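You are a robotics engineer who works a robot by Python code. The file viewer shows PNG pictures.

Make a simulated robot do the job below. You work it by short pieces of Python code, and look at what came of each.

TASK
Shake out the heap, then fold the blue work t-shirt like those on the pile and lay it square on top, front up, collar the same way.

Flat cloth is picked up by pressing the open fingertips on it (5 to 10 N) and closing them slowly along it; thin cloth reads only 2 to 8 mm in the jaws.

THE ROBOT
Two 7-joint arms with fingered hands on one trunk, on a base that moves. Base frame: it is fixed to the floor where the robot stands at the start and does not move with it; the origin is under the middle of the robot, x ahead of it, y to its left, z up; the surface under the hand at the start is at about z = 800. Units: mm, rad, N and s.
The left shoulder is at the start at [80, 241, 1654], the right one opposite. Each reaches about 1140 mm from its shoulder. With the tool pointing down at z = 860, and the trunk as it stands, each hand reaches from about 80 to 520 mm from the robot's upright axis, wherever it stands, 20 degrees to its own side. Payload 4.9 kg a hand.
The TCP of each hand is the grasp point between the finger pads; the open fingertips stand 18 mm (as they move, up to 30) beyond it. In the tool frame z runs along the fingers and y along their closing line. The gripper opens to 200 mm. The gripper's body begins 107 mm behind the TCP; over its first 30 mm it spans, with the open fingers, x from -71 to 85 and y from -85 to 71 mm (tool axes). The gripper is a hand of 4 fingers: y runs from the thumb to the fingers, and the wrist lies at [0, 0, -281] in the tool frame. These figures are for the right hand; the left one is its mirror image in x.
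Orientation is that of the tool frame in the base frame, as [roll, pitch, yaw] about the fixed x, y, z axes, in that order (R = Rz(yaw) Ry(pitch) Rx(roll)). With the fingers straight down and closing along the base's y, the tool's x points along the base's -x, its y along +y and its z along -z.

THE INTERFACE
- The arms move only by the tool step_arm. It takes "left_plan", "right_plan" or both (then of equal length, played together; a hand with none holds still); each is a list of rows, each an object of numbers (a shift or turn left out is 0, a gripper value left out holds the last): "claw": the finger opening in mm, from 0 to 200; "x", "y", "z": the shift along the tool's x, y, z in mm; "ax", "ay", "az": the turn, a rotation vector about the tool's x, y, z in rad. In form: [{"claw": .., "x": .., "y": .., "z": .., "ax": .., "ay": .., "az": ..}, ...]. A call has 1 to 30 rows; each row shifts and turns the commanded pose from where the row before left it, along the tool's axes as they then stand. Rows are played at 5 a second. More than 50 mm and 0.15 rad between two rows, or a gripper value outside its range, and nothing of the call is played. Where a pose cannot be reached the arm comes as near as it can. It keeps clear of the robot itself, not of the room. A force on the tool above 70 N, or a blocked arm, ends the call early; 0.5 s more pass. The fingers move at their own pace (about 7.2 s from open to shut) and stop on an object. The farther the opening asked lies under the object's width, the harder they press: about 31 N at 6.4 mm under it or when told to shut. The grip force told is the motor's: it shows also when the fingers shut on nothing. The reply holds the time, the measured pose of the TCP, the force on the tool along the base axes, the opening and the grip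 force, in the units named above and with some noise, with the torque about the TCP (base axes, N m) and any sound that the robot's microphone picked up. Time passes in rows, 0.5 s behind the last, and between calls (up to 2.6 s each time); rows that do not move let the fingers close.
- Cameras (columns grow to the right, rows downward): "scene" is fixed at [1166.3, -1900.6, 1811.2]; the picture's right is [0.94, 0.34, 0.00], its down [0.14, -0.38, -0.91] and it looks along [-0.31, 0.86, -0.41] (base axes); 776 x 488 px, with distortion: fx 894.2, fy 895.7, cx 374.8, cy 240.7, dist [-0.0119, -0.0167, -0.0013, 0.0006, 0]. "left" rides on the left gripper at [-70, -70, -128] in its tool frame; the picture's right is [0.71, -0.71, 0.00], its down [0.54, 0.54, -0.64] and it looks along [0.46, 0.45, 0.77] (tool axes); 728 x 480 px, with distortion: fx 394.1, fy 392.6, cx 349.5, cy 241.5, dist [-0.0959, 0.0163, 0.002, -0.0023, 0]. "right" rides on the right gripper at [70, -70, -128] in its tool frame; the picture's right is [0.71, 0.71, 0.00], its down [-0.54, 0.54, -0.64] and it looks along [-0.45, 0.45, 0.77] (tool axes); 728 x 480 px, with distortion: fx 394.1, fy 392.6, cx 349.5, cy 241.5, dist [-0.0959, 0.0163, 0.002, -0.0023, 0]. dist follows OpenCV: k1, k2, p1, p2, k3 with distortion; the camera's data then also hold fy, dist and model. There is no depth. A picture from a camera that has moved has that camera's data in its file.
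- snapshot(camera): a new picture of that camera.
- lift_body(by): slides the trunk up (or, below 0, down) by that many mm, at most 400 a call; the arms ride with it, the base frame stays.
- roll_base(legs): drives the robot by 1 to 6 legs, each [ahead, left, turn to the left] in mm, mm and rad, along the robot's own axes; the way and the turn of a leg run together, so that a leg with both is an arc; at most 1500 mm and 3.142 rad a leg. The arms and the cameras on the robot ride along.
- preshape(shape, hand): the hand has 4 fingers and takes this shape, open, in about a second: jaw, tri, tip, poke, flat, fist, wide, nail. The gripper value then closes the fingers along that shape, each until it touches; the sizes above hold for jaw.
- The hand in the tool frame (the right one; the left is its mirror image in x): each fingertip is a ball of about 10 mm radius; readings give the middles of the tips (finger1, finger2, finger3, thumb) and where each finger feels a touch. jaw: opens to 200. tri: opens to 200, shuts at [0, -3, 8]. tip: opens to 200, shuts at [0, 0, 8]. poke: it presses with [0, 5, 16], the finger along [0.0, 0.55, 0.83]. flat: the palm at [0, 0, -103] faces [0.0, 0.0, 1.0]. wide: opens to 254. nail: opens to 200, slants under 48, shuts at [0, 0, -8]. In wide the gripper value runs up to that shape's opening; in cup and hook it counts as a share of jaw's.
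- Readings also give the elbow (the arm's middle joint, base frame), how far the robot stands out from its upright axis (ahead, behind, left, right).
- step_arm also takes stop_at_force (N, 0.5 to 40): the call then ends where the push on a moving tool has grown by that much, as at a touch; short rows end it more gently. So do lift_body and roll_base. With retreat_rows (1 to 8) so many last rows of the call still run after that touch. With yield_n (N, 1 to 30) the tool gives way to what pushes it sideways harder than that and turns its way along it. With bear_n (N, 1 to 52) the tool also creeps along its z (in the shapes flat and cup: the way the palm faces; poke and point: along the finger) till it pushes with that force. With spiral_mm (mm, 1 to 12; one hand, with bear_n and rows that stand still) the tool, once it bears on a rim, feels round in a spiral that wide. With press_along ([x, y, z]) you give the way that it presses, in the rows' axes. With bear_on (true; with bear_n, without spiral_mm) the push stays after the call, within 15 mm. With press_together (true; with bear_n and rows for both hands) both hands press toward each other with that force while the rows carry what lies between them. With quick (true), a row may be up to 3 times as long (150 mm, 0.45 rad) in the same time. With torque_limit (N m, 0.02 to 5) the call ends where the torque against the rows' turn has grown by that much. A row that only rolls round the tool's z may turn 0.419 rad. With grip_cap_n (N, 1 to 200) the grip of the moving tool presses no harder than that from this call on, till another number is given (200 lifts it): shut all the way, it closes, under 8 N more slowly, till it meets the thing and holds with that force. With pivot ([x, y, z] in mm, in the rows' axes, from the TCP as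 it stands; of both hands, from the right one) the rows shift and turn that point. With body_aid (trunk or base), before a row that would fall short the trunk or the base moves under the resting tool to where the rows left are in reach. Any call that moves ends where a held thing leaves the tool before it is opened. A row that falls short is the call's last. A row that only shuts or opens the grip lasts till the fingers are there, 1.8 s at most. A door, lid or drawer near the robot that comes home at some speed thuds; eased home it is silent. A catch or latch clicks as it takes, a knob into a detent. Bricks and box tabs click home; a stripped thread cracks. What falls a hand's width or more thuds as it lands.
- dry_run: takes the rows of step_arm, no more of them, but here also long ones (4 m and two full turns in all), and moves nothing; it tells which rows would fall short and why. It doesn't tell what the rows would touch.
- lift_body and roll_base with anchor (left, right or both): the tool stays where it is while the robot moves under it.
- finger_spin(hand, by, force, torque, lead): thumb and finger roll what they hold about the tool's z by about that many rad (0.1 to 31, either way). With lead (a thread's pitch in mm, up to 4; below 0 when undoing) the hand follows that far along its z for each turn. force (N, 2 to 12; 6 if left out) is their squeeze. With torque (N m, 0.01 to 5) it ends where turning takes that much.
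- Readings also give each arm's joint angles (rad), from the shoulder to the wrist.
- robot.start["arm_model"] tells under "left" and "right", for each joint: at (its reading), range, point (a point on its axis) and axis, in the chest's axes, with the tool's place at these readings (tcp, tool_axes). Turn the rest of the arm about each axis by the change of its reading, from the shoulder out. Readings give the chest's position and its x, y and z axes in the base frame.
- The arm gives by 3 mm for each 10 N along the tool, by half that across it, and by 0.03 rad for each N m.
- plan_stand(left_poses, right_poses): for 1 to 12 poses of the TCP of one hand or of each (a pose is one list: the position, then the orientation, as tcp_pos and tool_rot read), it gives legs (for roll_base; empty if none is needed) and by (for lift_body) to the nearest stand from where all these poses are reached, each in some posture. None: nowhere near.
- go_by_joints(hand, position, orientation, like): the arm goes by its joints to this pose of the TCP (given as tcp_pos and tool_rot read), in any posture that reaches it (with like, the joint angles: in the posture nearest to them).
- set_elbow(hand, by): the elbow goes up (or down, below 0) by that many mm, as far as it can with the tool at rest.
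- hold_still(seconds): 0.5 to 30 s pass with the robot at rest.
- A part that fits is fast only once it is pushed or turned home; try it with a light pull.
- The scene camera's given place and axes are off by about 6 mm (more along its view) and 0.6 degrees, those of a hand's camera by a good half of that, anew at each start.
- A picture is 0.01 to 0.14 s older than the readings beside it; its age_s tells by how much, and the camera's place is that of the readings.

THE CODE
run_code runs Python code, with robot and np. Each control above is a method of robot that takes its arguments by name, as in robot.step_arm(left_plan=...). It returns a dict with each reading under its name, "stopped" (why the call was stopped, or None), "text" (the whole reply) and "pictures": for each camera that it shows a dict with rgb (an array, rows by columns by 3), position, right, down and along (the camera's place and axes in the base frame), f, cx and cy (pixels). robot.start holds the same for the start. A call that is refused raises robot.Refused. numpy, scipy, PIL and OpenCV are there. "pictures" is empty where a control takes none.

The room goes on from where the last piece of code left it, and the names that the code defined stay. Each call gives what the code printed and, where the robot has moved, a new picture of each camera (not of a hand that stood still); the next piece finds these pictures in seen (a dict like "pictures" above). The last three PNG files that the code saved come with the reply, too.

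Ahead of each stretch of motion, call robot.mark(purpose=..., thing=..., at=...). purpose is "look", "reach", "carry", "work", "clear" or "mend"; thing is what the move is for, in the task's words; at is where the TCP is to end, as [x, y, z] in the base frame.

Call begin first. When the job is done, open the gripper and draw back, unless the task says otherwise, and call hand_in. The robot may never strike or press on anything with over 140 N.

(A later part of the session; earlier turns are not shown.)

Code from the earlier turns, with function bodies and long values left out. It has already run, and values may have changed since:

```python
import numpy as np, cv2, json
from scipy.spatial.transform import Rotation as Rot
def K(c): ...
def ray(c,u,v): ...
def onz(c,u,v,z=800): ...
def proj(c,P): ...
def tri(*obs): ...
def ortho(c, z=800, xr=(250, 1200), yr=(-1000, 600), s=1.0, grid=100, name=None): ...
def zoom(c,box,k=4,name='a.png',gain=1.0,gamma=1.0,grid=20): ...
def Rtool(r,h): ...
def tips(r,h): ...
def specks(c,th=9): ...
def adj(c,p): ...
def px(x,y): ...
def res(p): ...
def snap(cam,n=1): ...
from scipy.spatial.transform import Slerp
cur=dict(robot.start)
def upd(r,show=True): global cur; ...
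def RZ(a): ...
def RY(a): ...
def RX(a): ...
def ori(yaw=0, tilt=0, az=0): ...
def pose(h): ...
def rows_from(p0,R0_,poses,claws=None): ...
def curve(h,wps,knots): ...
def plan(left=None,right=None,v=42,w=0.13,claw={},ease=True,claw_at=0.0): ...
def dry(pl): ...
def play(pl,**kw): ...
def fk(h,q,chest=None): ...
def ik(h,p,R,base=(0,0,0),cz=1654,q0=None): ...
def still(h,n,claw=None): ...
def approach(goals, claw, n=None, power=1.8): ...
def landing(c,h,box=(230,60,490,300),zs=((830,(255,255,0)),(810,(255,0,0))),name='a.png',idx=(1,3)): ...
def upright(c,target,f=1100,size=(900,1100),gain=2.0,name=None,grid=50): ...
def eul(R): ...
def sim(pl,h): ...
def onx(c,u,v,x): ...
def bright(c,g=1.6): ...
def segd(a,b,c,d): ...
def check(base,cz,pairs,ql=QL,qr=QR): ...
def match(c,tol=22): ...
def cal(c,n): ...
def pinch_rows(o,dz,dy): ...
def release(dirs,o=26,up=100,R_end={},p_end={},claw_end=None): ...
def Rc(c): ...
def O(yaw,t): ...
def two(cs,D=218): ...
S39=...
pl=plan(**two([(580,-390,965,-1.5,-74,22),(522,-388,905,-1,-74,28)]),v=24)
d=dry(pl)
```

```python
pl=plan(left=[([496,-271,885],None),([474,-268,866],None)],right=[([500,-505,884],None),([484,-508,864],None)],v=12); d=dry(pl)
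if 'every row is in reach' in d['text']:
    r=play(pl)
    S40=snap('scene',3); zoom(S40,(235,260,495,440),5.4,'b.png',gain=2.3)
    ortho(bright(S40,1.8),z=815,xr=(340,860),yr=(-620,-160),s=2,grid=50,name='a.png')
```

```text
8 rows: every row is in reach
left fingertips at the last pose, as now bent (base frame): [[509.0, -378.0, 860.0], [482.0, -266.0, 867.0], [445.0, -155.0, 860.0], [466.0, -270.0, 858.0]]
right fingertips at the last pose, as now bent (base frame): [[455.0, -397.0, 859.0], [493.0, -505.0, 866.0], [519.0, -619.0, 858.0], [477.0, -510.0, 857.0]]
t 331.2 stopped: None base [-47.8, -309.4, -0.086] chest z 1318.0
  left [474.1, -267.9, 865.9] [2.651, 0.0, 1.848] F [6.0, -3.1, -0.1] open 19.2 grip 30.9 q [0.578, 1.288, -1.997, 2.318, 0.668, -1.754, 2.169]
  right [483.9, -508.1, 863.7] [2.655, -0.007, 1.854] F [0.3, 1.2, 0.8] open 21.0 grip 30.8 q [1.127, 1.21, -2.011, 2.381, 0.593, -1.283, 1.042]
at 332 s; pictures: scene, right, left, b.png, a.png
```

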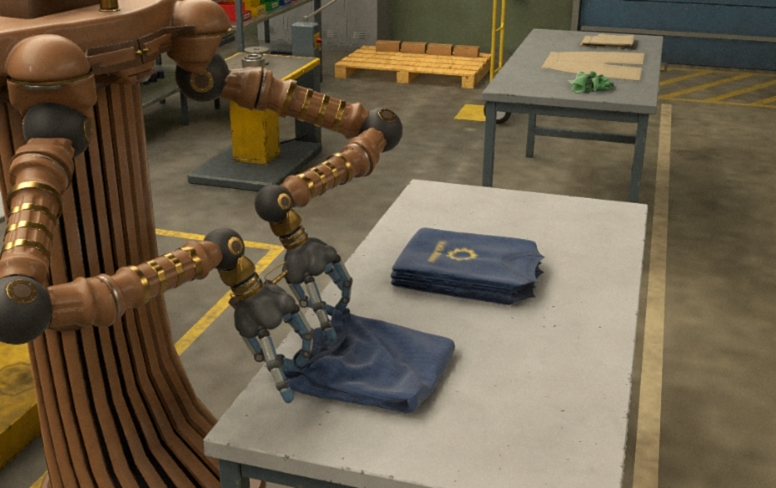

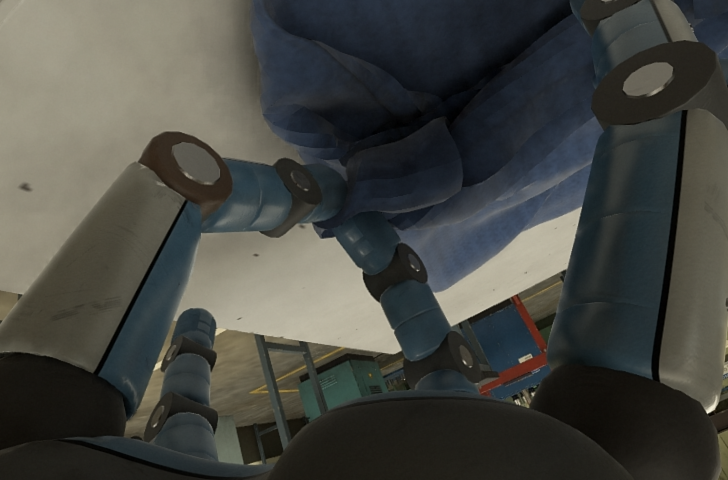

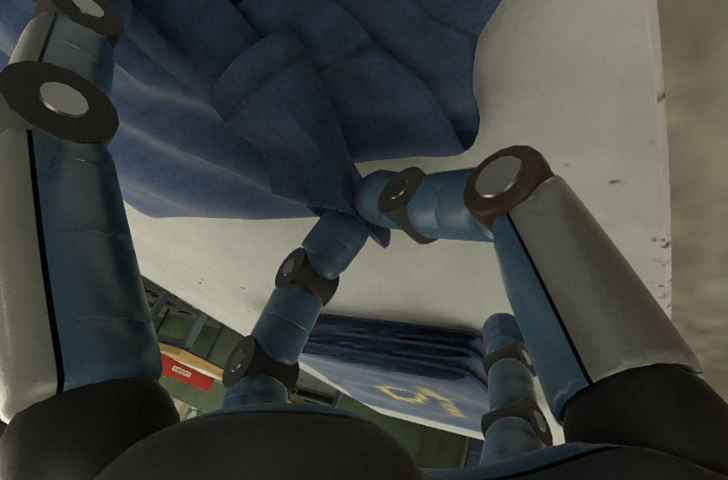

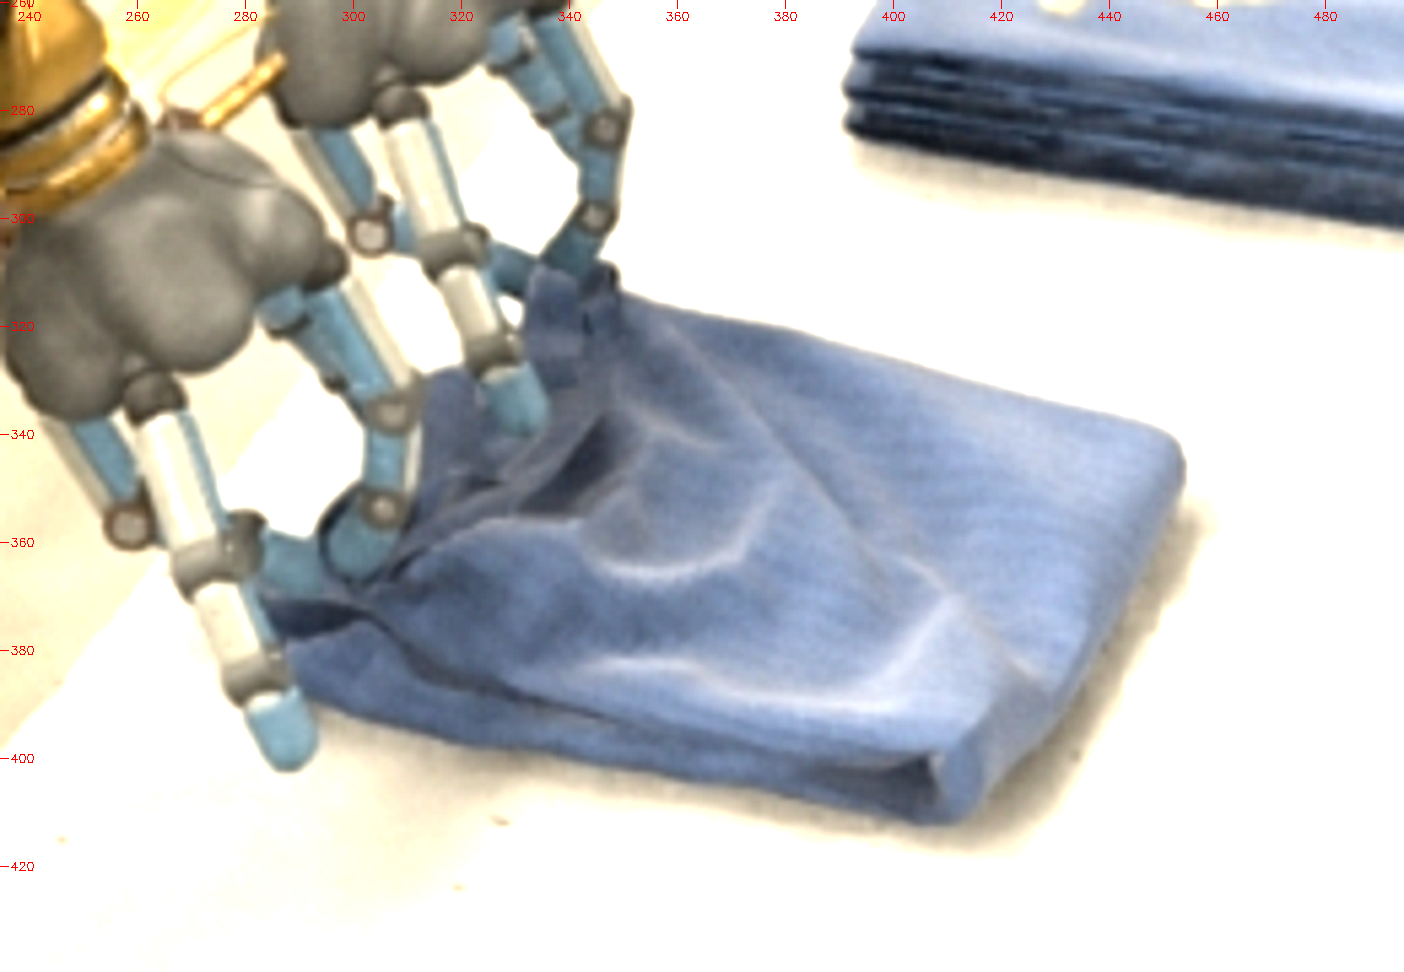

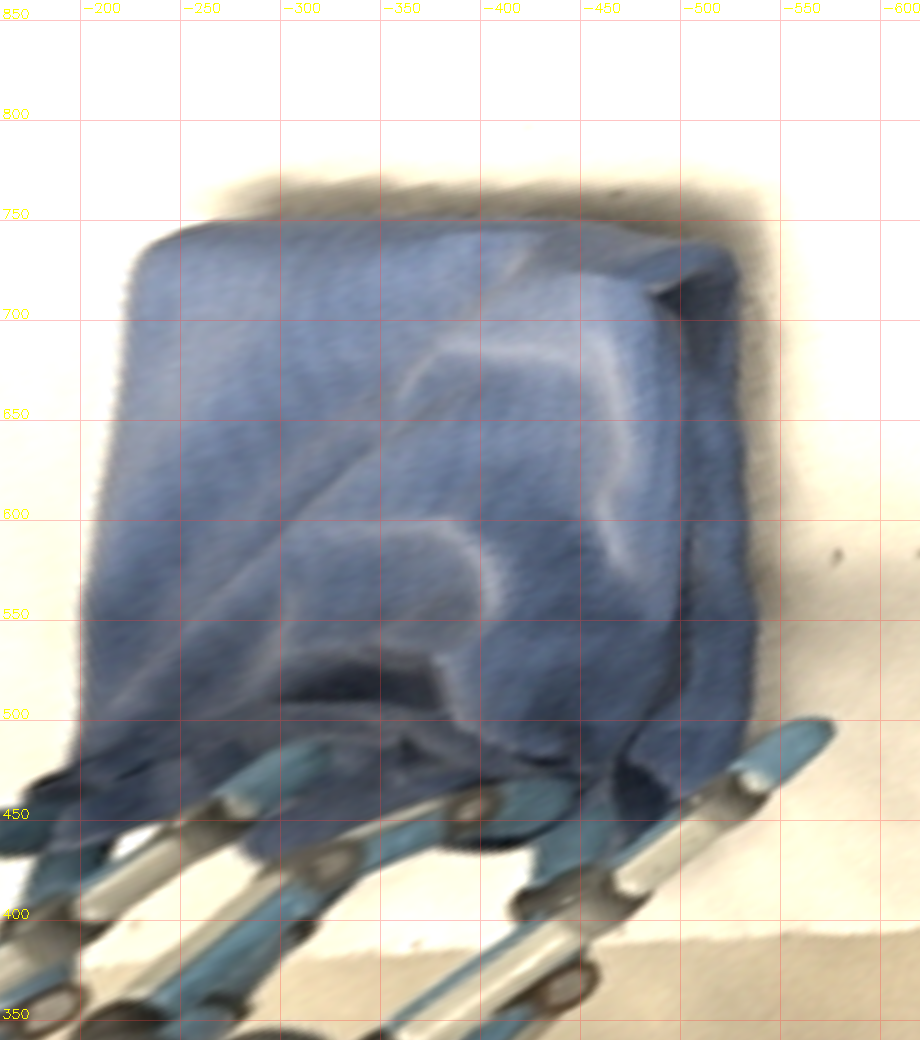

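```python
R40=snap('right',3); L40=snap('left',3)
zoom(R40,(220,0,620,320),3.2,'c.png',gain=2.8); zoom(L40,(80,0,520,300),3.0,'a.png',gain=2.8)
zoom(S40,(270,295,390,400),10,'b.png',gain=3.0,grid=10)
```

```text
at 332 s; pictures: c.png, a.png, b.png
```

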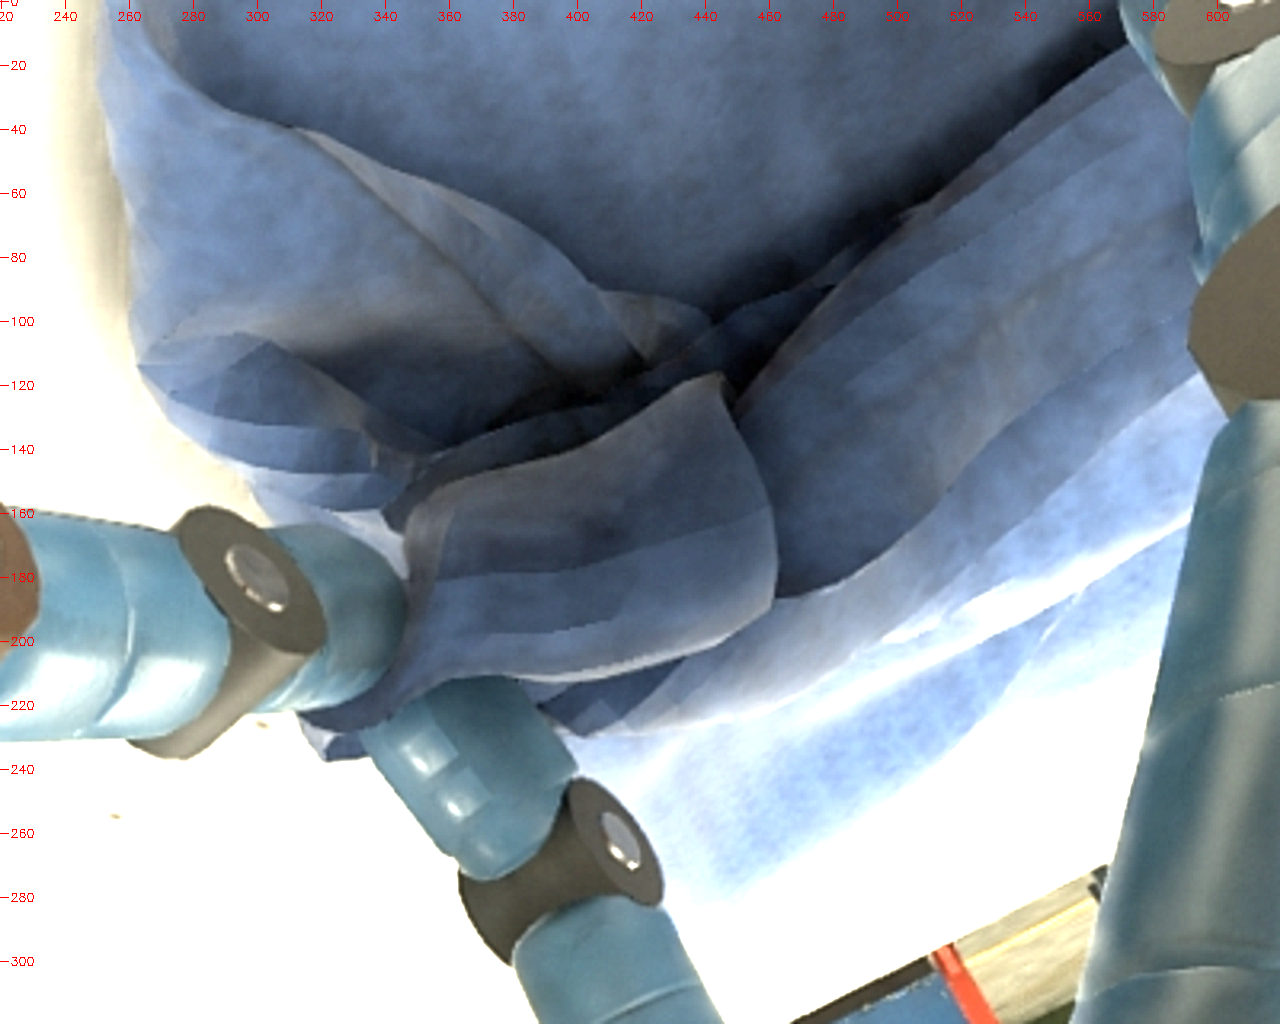

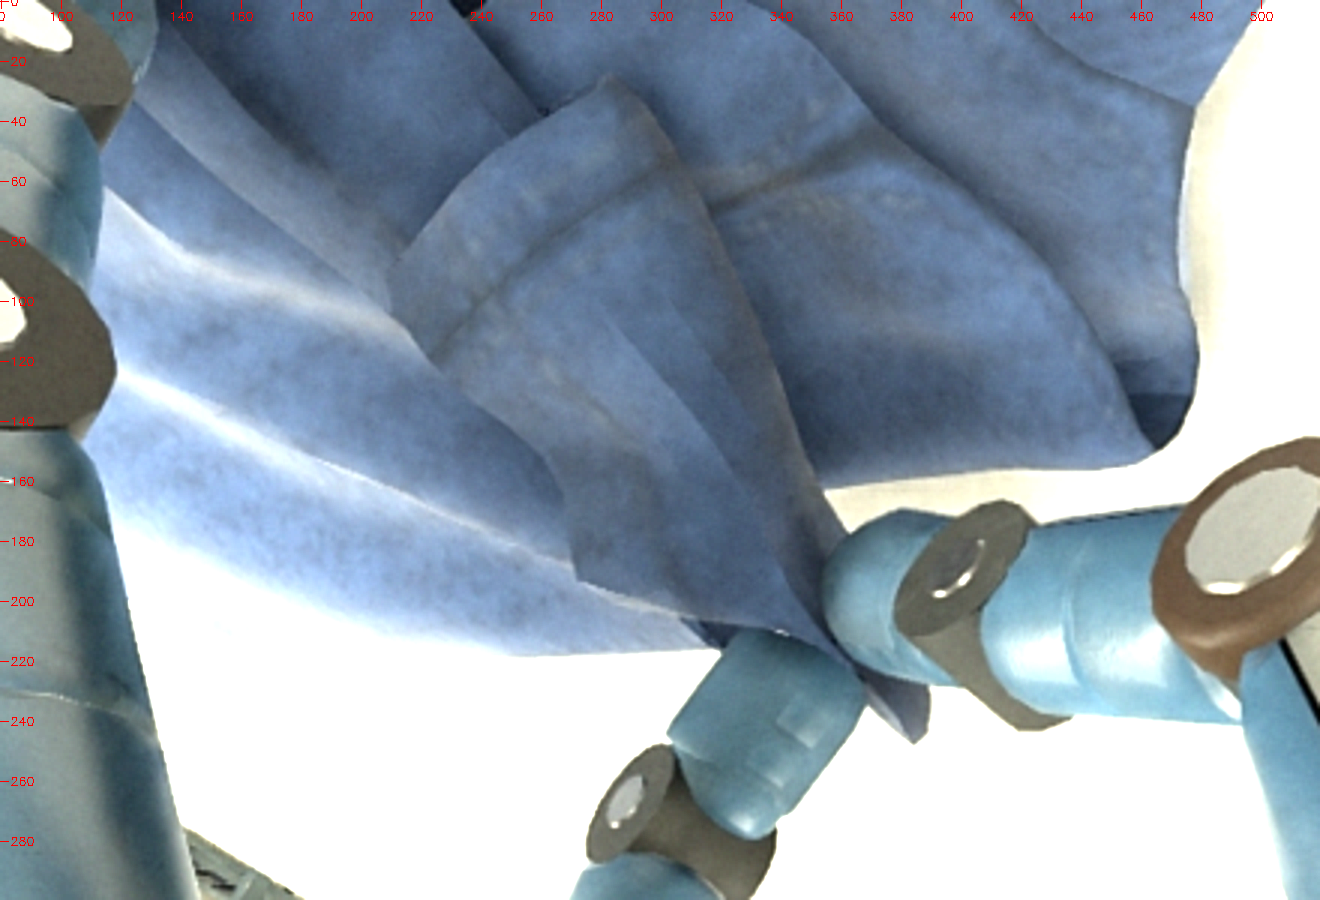

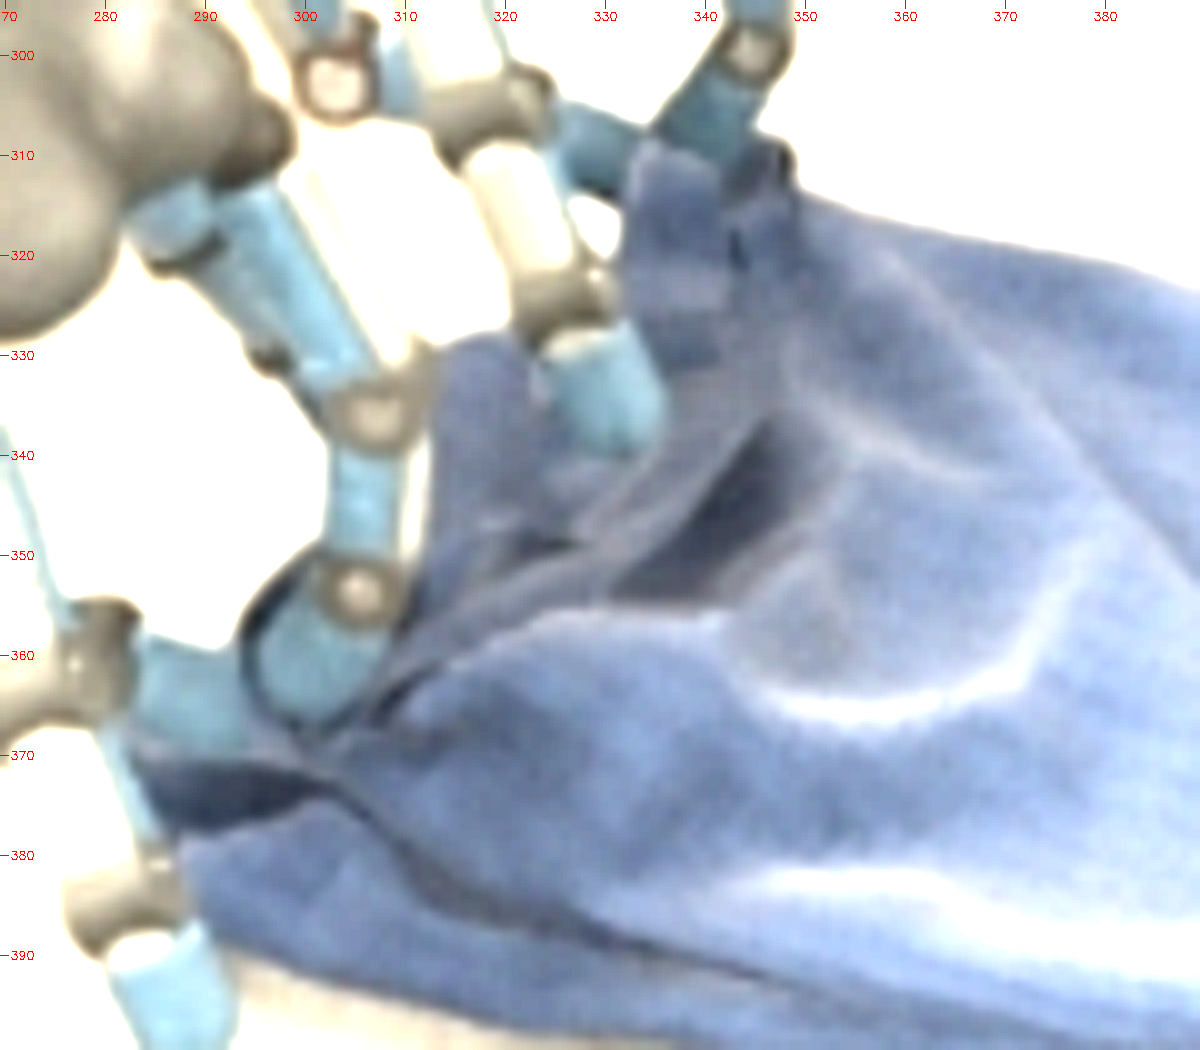

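```python
robot.mark(purpose='clear',thing='blue work t-shirt (let go of the hem)',at=[420,-388,905])
pl={}
for h in ('left','right'):
    p,R=pose(h); R2=O(-74,38)
    sl=Slerp([0,1],Rot.from_matrix([R,R2]))
    ps=[(p+[-2,0,-7],sl(.4).as_matrix()),(p+[-4,0,-14],sl(.8).as_matrix()),(p+[-7,0,-17],R2),(p+[-12,0,-18],R2),(p+[-18,0,-18],R2),(p+[-27,0,-19],R2),(p+[-38,0,-20],R2),(p+[-49,0,-19],R2),(p+[-58,0,-12],R2),(p+[-64,0,4],sl(.7).as_matrix()),(p+[-66,0,25],sl(.3).as_matrix()),(p+[-66,0,40],R)]
    pl[h+'_plan']=rows_from(p,R,ps,[0,0,30,30,30,30,30,30,30,40,40,40])
d=dry(pl)
if 'every row is in reach' in d['text']:
    r=play(pl)
    S41=snap('scene',3); zoom(S41,(235,260,495,440),5.4,'b.png',gain=2.3)
    R41=snap('right',3); L41=snap('left',3)
    ortho(bright(R41,2.2),z=830,xr=(360,800),yr=(-600,-200),s=2.2,grid=50,name='c.png'); ortho(bright(L41,2.2),z=830,xr=(360,800),yr=(-600,-200),s=2.2,grid=50,name='a.png')
```

```text
12 rows: right hand would fall short: row 11 (row 11: joint 4 at its end (1 is at the shoulder); short by 6.0 mm and 0.017 rad; the last pose is in reach with the trunk moved by 50.0 mm; with body_aid the robot looks for a place from which the rows are in reach)
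left fingertips at the last pose, as now bent (base frame): [[443.0, -379.0, 900.0], [416.0, -266.0, 907.0], [379.0, -156.0, 900.0], [400.0, -270.0, 898.0]]
right fingertips at the last pose, as now bent (base frame): [[389.0, -397.0, 899.0], [427.0, -505.0, 906.0], [453.0, -618.0, 898.0], [411.0, -510.0, 896.0]]
at 332 s; pictures: scene
```

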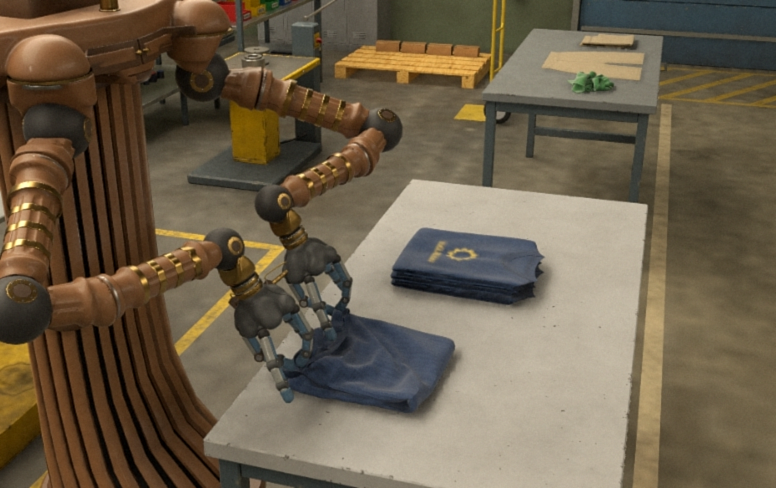

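```python
pl={}
for h in ('left','right'):
    p,R=pose(h); R2=O(-74,10); p=p.copy()
    sl=Slerp([0,1],Rot.from_matrix([R,R2])); S_=lambda t: sl(t).as_matrix()
    P=lambda dx,z: np.array([p[0]+dx,p[1],z])
    ps=[(P(-2,858),R),(P(-3,853),R),(P(-5,852),S_(.15)),(P(-9,852),S_(.35)),(P(-14,852),S_(.6)),(P(-22,852),S_(.85)),(P(-32,852),R2),(P(-43,852),R2),(P(-53,857),R2),(P(-60,872),R2),(P(-64,895),R2),(P(-65,912),R2)]
    pl[h+'_plan']=rows_from(*pose(h),ps,[0,0,30,30,30,30,30,30,30,40,40,40])
d=dry(pl)
if 'every row is in reach' in d['text']:
    r=play(pl)
    S41=snap('scene',3); zoom(S41,(235,260,495,440),5.4,'b.png',gain=2.3)
    R41=snap('right',3); L41=snap('left',3)
    ortho(bright(R41,2.2),z=830,xr=(360,800),yr=(-600,-200),s=2.2,grid=50,name='c.png'); ortho(bright(L41,2.2),z=830,xr=(360,800),yr=(-600,-200),s=2.2,grid=50,name='a.png')
```

```text
12 rows: every row is in reach
left fingertips at the last pose, as now bent (base frame): [[442.0, -379.0, 905.0], [417.0, -266.0, 911.0], [378.0, -156.0, 905.0], [399.0, -271.0, 906.0]]
right fingertips at the last pose, as now bent (base frame): [[388.0, -397.0, 905.0], [428.0, -505.0, 911.0], [452.0, -619.0, 906.0], [410.0, -510.0, 907.0]]
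t 334.5 stopped: None base [-47.8, -309.4, -0.086] chest z 1318.0
  left [409.3, -268.2, 911.5] [2.965, 0.003, 1.853] F [2.4, -1.3, 0.3] open 40.5 grip 0.1 q [0.67, 1.281, -1.812, 2.402, 1.044, -1.717, 2.107]
  right [419.2, -508.0, 912.4] [2.96, 0.003, 1.854] F [0.8, 1.6, -0.7] open 40.0 grip 0.0 q [1.011, 1.316, -1.84, 2.436, 1.037, -1.515, 1.094]
at 335 s; pictures: scene, right, left, b.png, c.png, a.png
```

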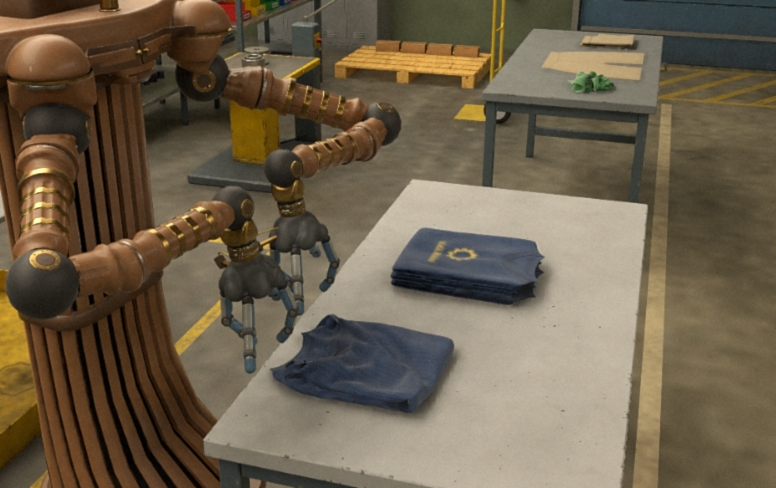

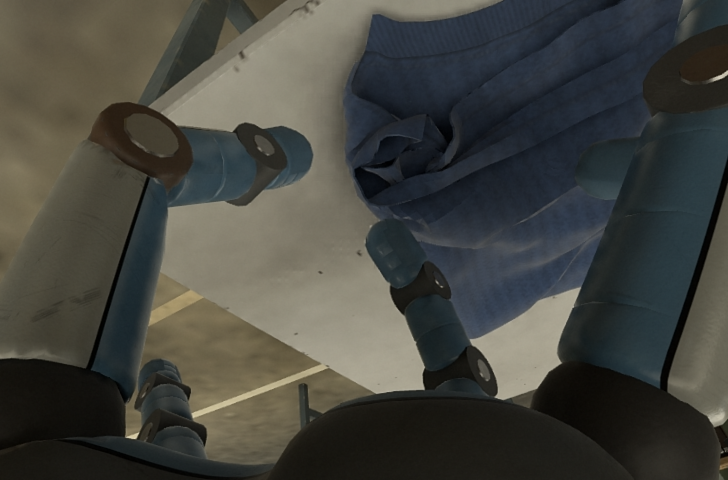

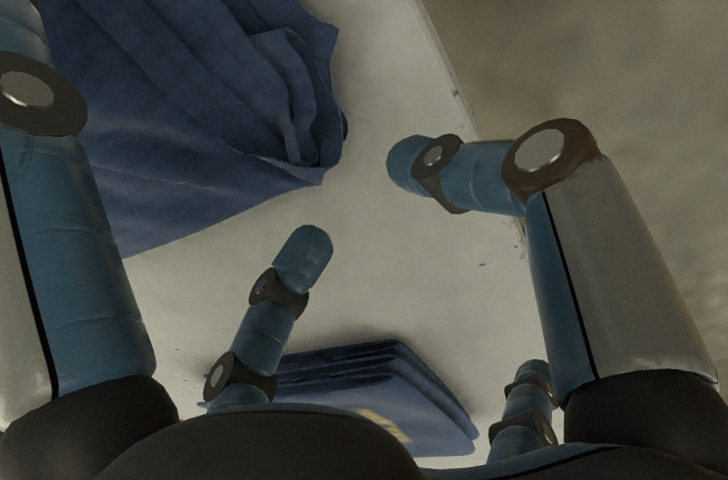

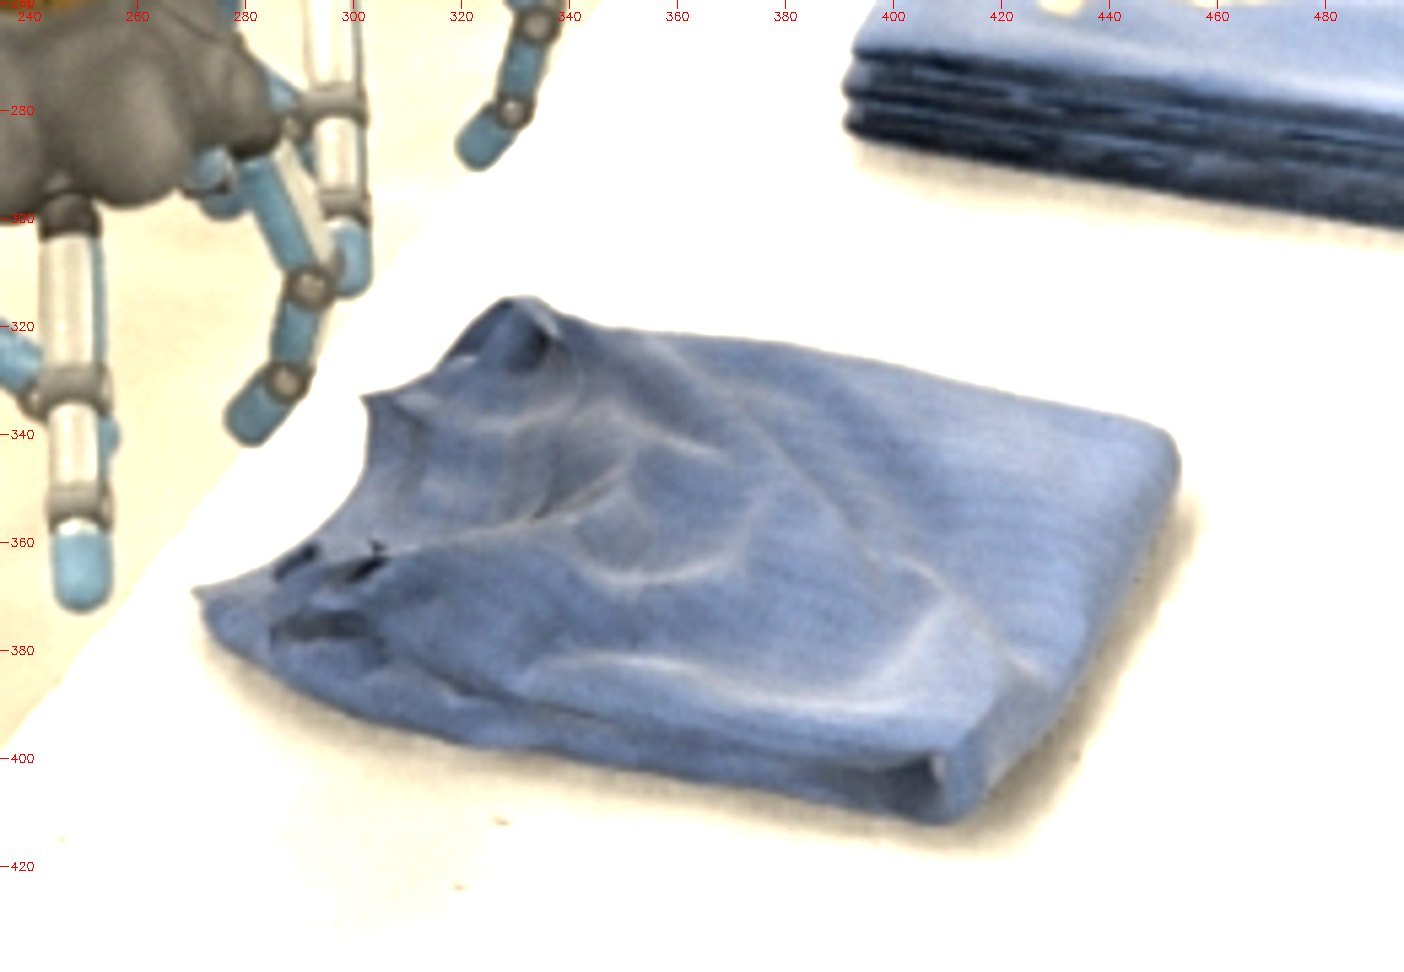

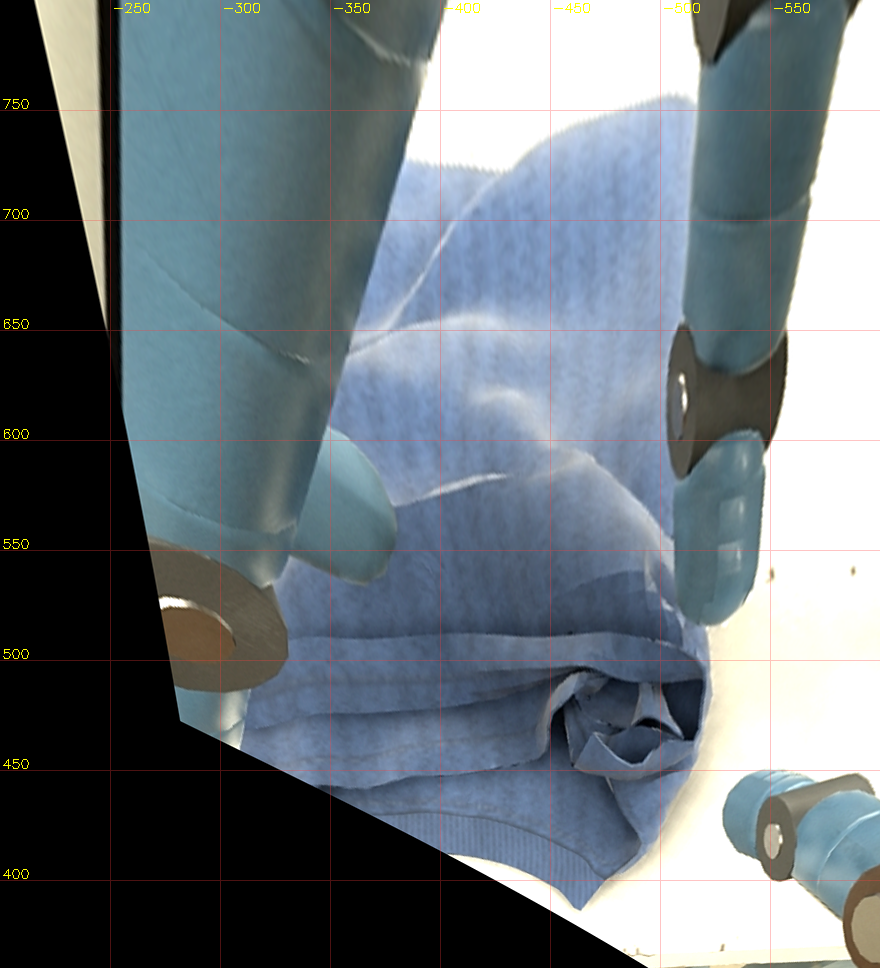

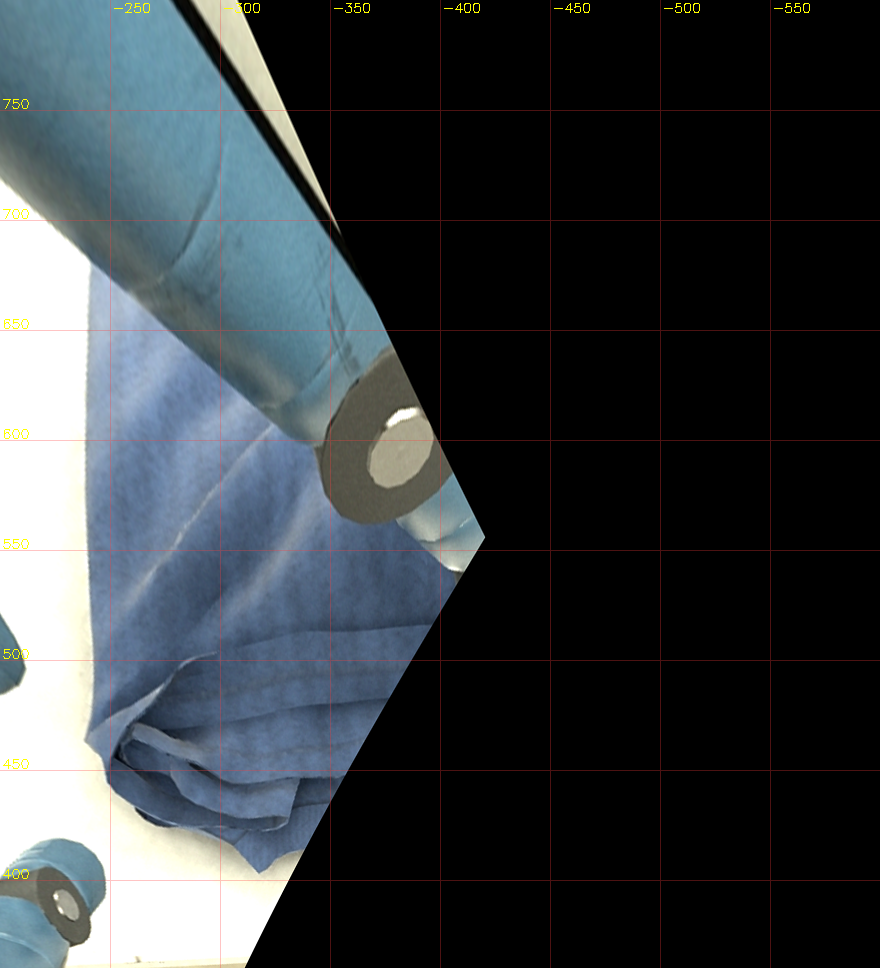

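```python
zoom(R41,(300,0,680,260),3.6,'c.png',gain=3.0); zoom(L41,(60,0,400,240),4.0,'a.png',gain=3.0)
zoom(S41,(262,300,382,405),10,'b.png',gain=3.0,grid=10)
```

```text
at 335 s; pictures: c.png, a.png, b.png
```

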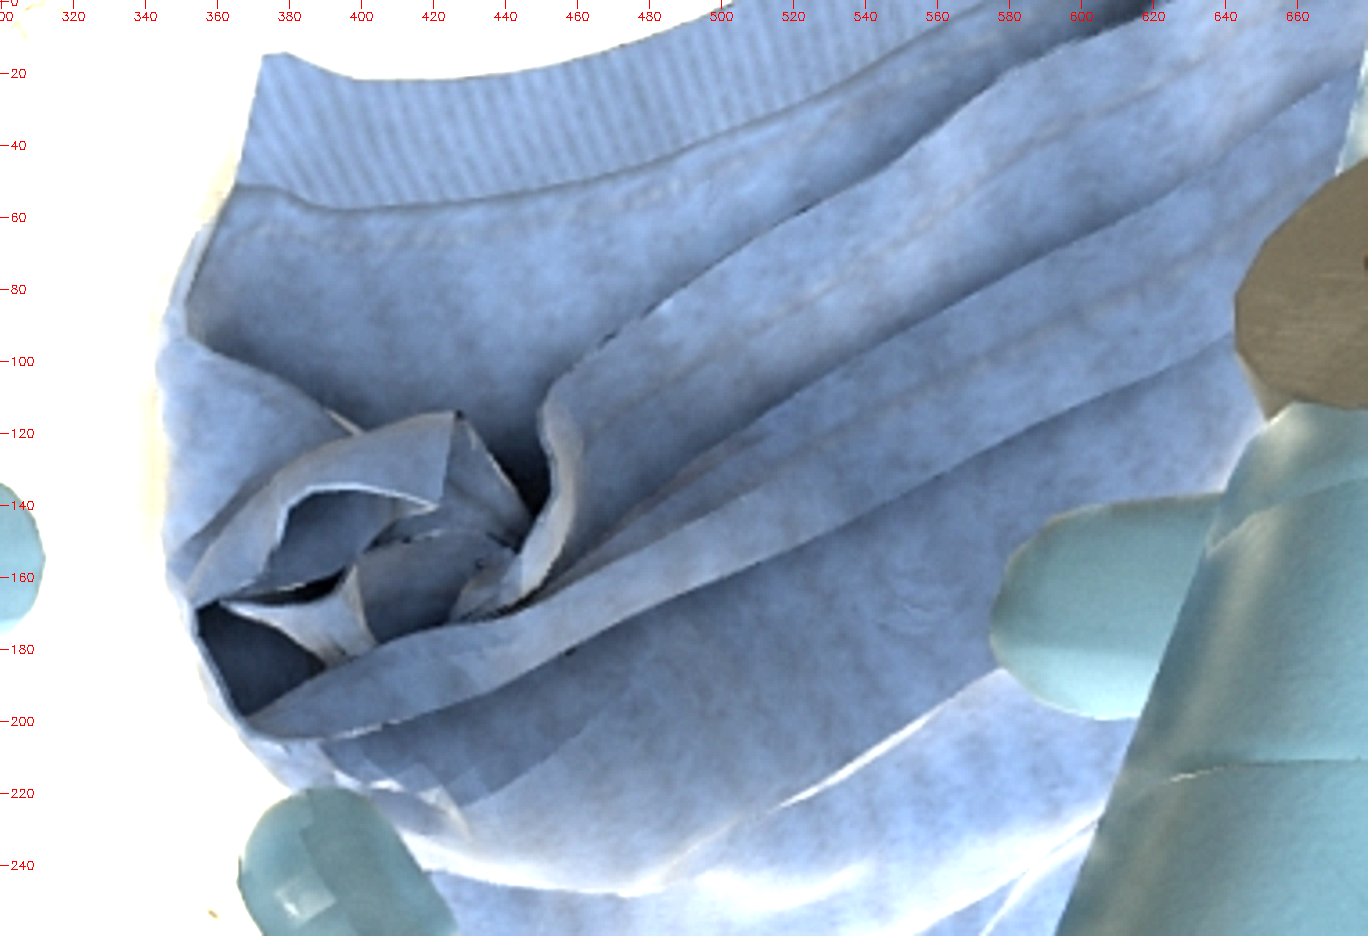

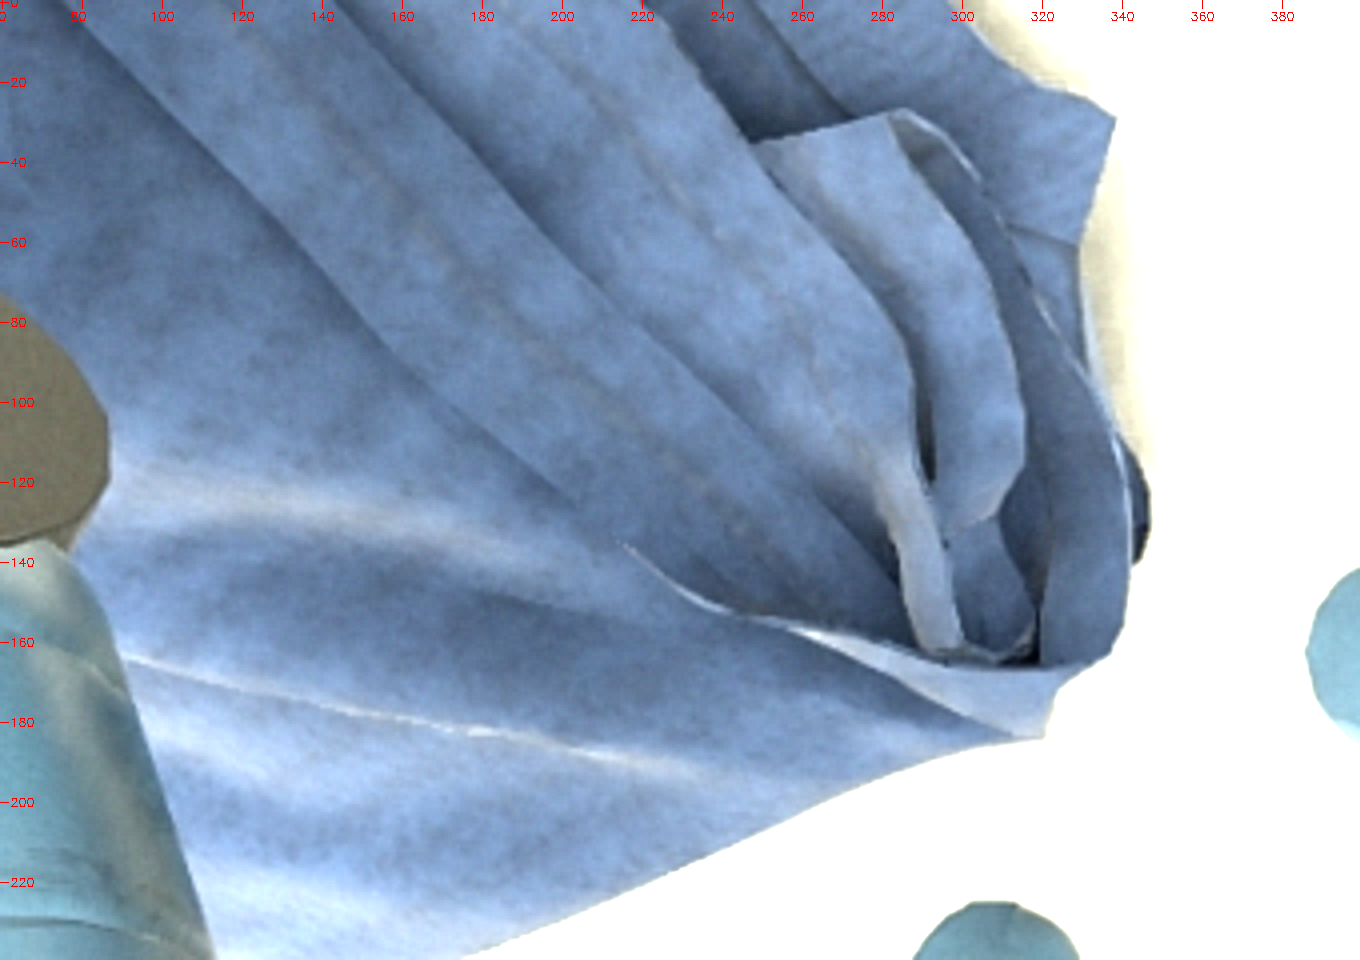

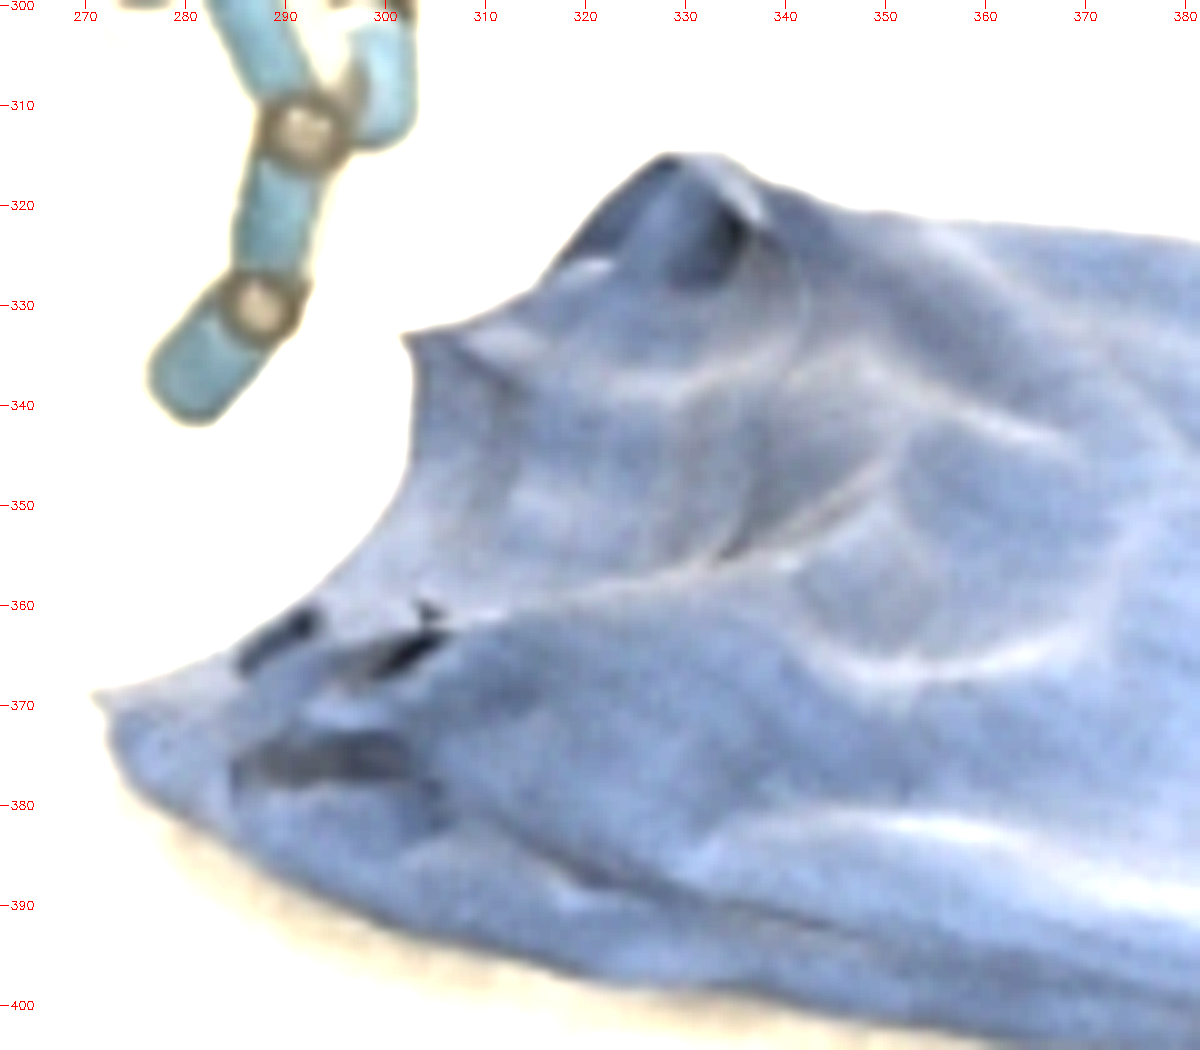

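```python
ortho(bright(R41,1.6),z=802,xr=(320,480),yr=(-680,-380),s=3.6,grid=20,name='a.png')
ortho(bright(L41,1.6),z=802,xr=(320,480),yr=(-380,-80),s=3.6,grid=20,name='b.png')
def J(t,rho=20,a=0): # lean toward +x by t, then roll about the fingers
    return ori(-90+a,t,a)@Rot.from_rotvec([0,0,-np.radians(rho)]).as_matrix()
print(np.round(J(0,16)-O(-74,0),3))
ql=np.array(cur['left_joint angles']); qr=np.array(cur['right_joint angles'])
for bx,cz in ((-150,1320),(-230,1320),(-300,1320),(-230,1400)):
    print(bx,cz)
    check((bx,-300,-0.086),cz,[(([400,-285,900],J(30)),([410,-492,900],J(30))),(([280,-282,800],J(62)),([290,-492,800],J(62))),(([352,-282,815],J(62)),([362,-492,815],J(62))),(([400,-282,960],J(50)),([410,-492,960],J(50))),(([520,-282,1100],J(20)),([525,-492,1100],J(20))),(([560,-282,1180],J(5)),([560,-492,1180],J(5)))],ql,qr)
```

```text
[[-0. -0.  0.]
 [-0.  0.  0.]
 [ 0.  0.  0.]]
-150 1320
 L 0 [0.6, 1.3, -1.9, 2.3, 0.6, -1.7, 2.2] R 0 [0.9, 1.3, -1.9, 2.4, 0.6, -1.4, 1.1] gap 207 elb [ 333.6  121.1 1184.9] [ 161.9 -890.3 1184.9]
 L 0 [0.7, 0.8, -2.5, 2.2, -0.6, -2.0, 2.2] R 56 [1.0, 1.0, -2.5, 2.4, -0.5, -1.6, 1.3] gap 189 elb [211.8  87.4 990.1] [  86.1 -864.7 1059.6]
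 L 0 [0.7, 0.9, -2.4, 2.2, -0.5, -1.9, 2.2] R 2 [1.2, 1.0, -2.5, 2.3, -0.6, -1.3, 1.3] gap 209 elb [ 231.2  106.7 1016.8] [  23.7 -883.1 1047.6]
 L 0 [0.7, 1.0, -1.9, 2.5, 0.0, -1.9, 1.9] R 0 [1.1, 1.2, -2.0, 2.5, 0.1, -1.5, 1.1] gap 210 elb [ 265.6  116.9 1060. ] [ 107.7 -897.2 1124.9]
 L 0 [0.5, 1.2, -1.2, 2.0, 1.0, -2.0, 1.7] R 0 [0.7, 1.4, -1.3, 2.0, 1.2, -1.7, 0.8] gap 210 elb [ 349.1   84.3 1184. ] [ 237.9 -841.  1246.6]
 L 0 [0.5, 1.5, -1.1, 1.7, 1.4, -2.0, 1.6] R 0 [0.6, 1.5, -1.2, 1.6, 1.5, -1.9, 0.6] gap 210 elb [ 377.8   61.4 1288.4] [ 285.7 -787.8 1310.8]
-230 1320
 L 0 [0.6, 1.3, -1.9, 2.2, 0.7, -1.5, 2.0] R 0 [0.9, 1.3, -1.9, 2.2, 0.7, -1.3, 1.0] gap 207 elb [ 256.3  125.9 1200.4] [ 111.4 -871.5 1197.6]
 L 0 [0.4, 1.1, -2.5, 2.2, -0.2, -1.9, 2.5] R 1 [1.2, 1.0, -2.5, 2.2, -0.6, -1.3, 1.3] gap 210 elb [ 238.5   41.6 1089.4] [ -60.9 -878.5 1040.1]
 L 0 [0.5, 1.2, -2.4, 2.1, -0.2, -1.8, 2.5] R 0 [1.1, 1.0, -2.4, 2.2, -0.5, -1.2, 1.2] gap 210 elb [ 253.6   60.6 1126.8] [ -24.7 -869.8 1046.8]
 L 0 [0.6, 1.4, -2.0, 2.3, 0.3, -1.7, 2.3] R 0 [1.0, 1.2, -1.9, 2.3, 0.2, -1.4, 1.0] gap 210 elb [ 269.6  114.2 1229.7] [  65.  -885.8 1148. ]
 L 0 [0.6, 1.5, -1.4, 1.8, 1.2, -1.7, 1.6] R 0 [0.6, 1.4, -1.3, 1.8, 1.2, -1.6, 0.6] gap 210 elb [ 283.9  101.  1287.5] [ 184.7 -812.1 1264.2]
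 L 0 [0.4, 1.6, -1.3, 1.4, 1.4, -1.8, 1.4] R 0 [0.5, 1.6, -1.2, 1.3, 1.4, -1.8, 0.4] gap 210 elb [ 304.3   40.2 1337.8] [ 231.  -742.4 1330.7]
-300 1320
 L 0 [0.6, 1.3, -1.8, 2.0, 0.7, -1.4, 1.9] R 0 [0.8, 1.3, -1.8, 2.0, 0.8, -1.3, 0.9] gap 207 elb [ 192.7  118.9 1210.6] [  69.  -849.2 1208. ]
 L 0 [0.5, 1.1, -2.4, 2.1, -0.2, -1.8, 2.4] R 0 [1.0, 1.1, -2.4, 2.1, -0.5, -1.3, 1.4] gap 210 elb [ 164.1   73.6 1099.8] [ -41.4 -869.3 1082.5]
 L 0 [0.5, 1.2, -2.3, 2.0, -0.1, -1.6, 2.4] R 0 [0.9, 1.1, -2.3, 2.0, -0.3, -1.2, 1.4] gap 210 elb [ 177.2   82.9 1130.2] [  -7.3 -858.  1099.4]
 L 0 [0.6, 1.4, -1.9, 2.2, 0.4, -1.5, 2.2] R 0 [0.8, 1.4, -1.9, 2.2, 0.3, -1.3, 1.2] gap 210 elb [ 197.5  121.7 1235.4] [  54.  -871.3 1231.4]
 L 0 [0.5, 1.5, -1.4, 1.6, 1.2, -1.6, 1.5] R 0 [0.6, 1.5, -1.4, 1.5, 1.3, -1.5, 0.5] gap 210 elb [ 224.    75.5 1297.8] [ 138.6 -783.  1308.3]
 L 0 [0.3, 1.6, -1.3, 1.1, 1.4, -1.8, 1.2] R 0 [0.3, 1.6, -1.3, 1.0, 1.5, -1.7, 0.2] gap 210 elb [ 242.5   -8.2 1353.4] [ 181.4 -686.5 1365.8]
-230 1400
 L 0 [0.6, 1.2, -2.0, 2.1, 0.6, -1.4, 2.1] R 0 [0.9, 1.2, -2.0, 2.1, 0.5, -1.3, 1.0] gap 207 elb [ 246.7  117.6 1242.5] [ 102.  -860.2 1234.7]
 L 0 [0.5, 1.0, -2.5, 2.0, -0.3, -1.8, 2.6] R 21 [1.2, 0.9, -2.5, 2.1, -0.6, -1.2, 1.3] gap 203 elb [ 209.    38.8 1126.6] [ -64.2 -851.1 1089.4]
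 L 0 [0.5, 1.1, -2.4, 1.9, -0.2, -1.7, 2.5] R 0 [1.2, 0.9, -2.4, 2.0, -0.6, -1.1, 1.3] gap 210 elb [ 229.    51.6 1159.5] [ -42.3 -846.9 1093.8]
 L 0 [0.6, 1.3, -2.1, 2.2, 0.2, -1.6, 2.3] R 0 [1.0, 1.1, -2.0, 2.2, 0.1, -1.3, 1.1] gap 210 elb [ 261.3  105.7 1266.7] [  47.4 -876.4 1190.4]
 L 0 [0.6, 1.4, -1.5, 1.8, 1.1, -1.6, 1.6] R 0 [0.7, 1.3, -1.5, 1.8, 1.1, -1.5, 0.6] gap 210 elb [ 278.3  105.3 1334.5] [ 174.8 -814.9 1307.8]
 L 0 [0.4, 1.5, -1.4, 1.4, 1.4, -1.7, 1.4] R 0 [0.5, 1.5, -1.3, 1.4, 1.4, -1.7, 0.4] gap 210 elb [ 301.4   51.4 1381.2] [ 225.  -752.4 1371. ]
at 335 s; pictures: a.png, b.png
```

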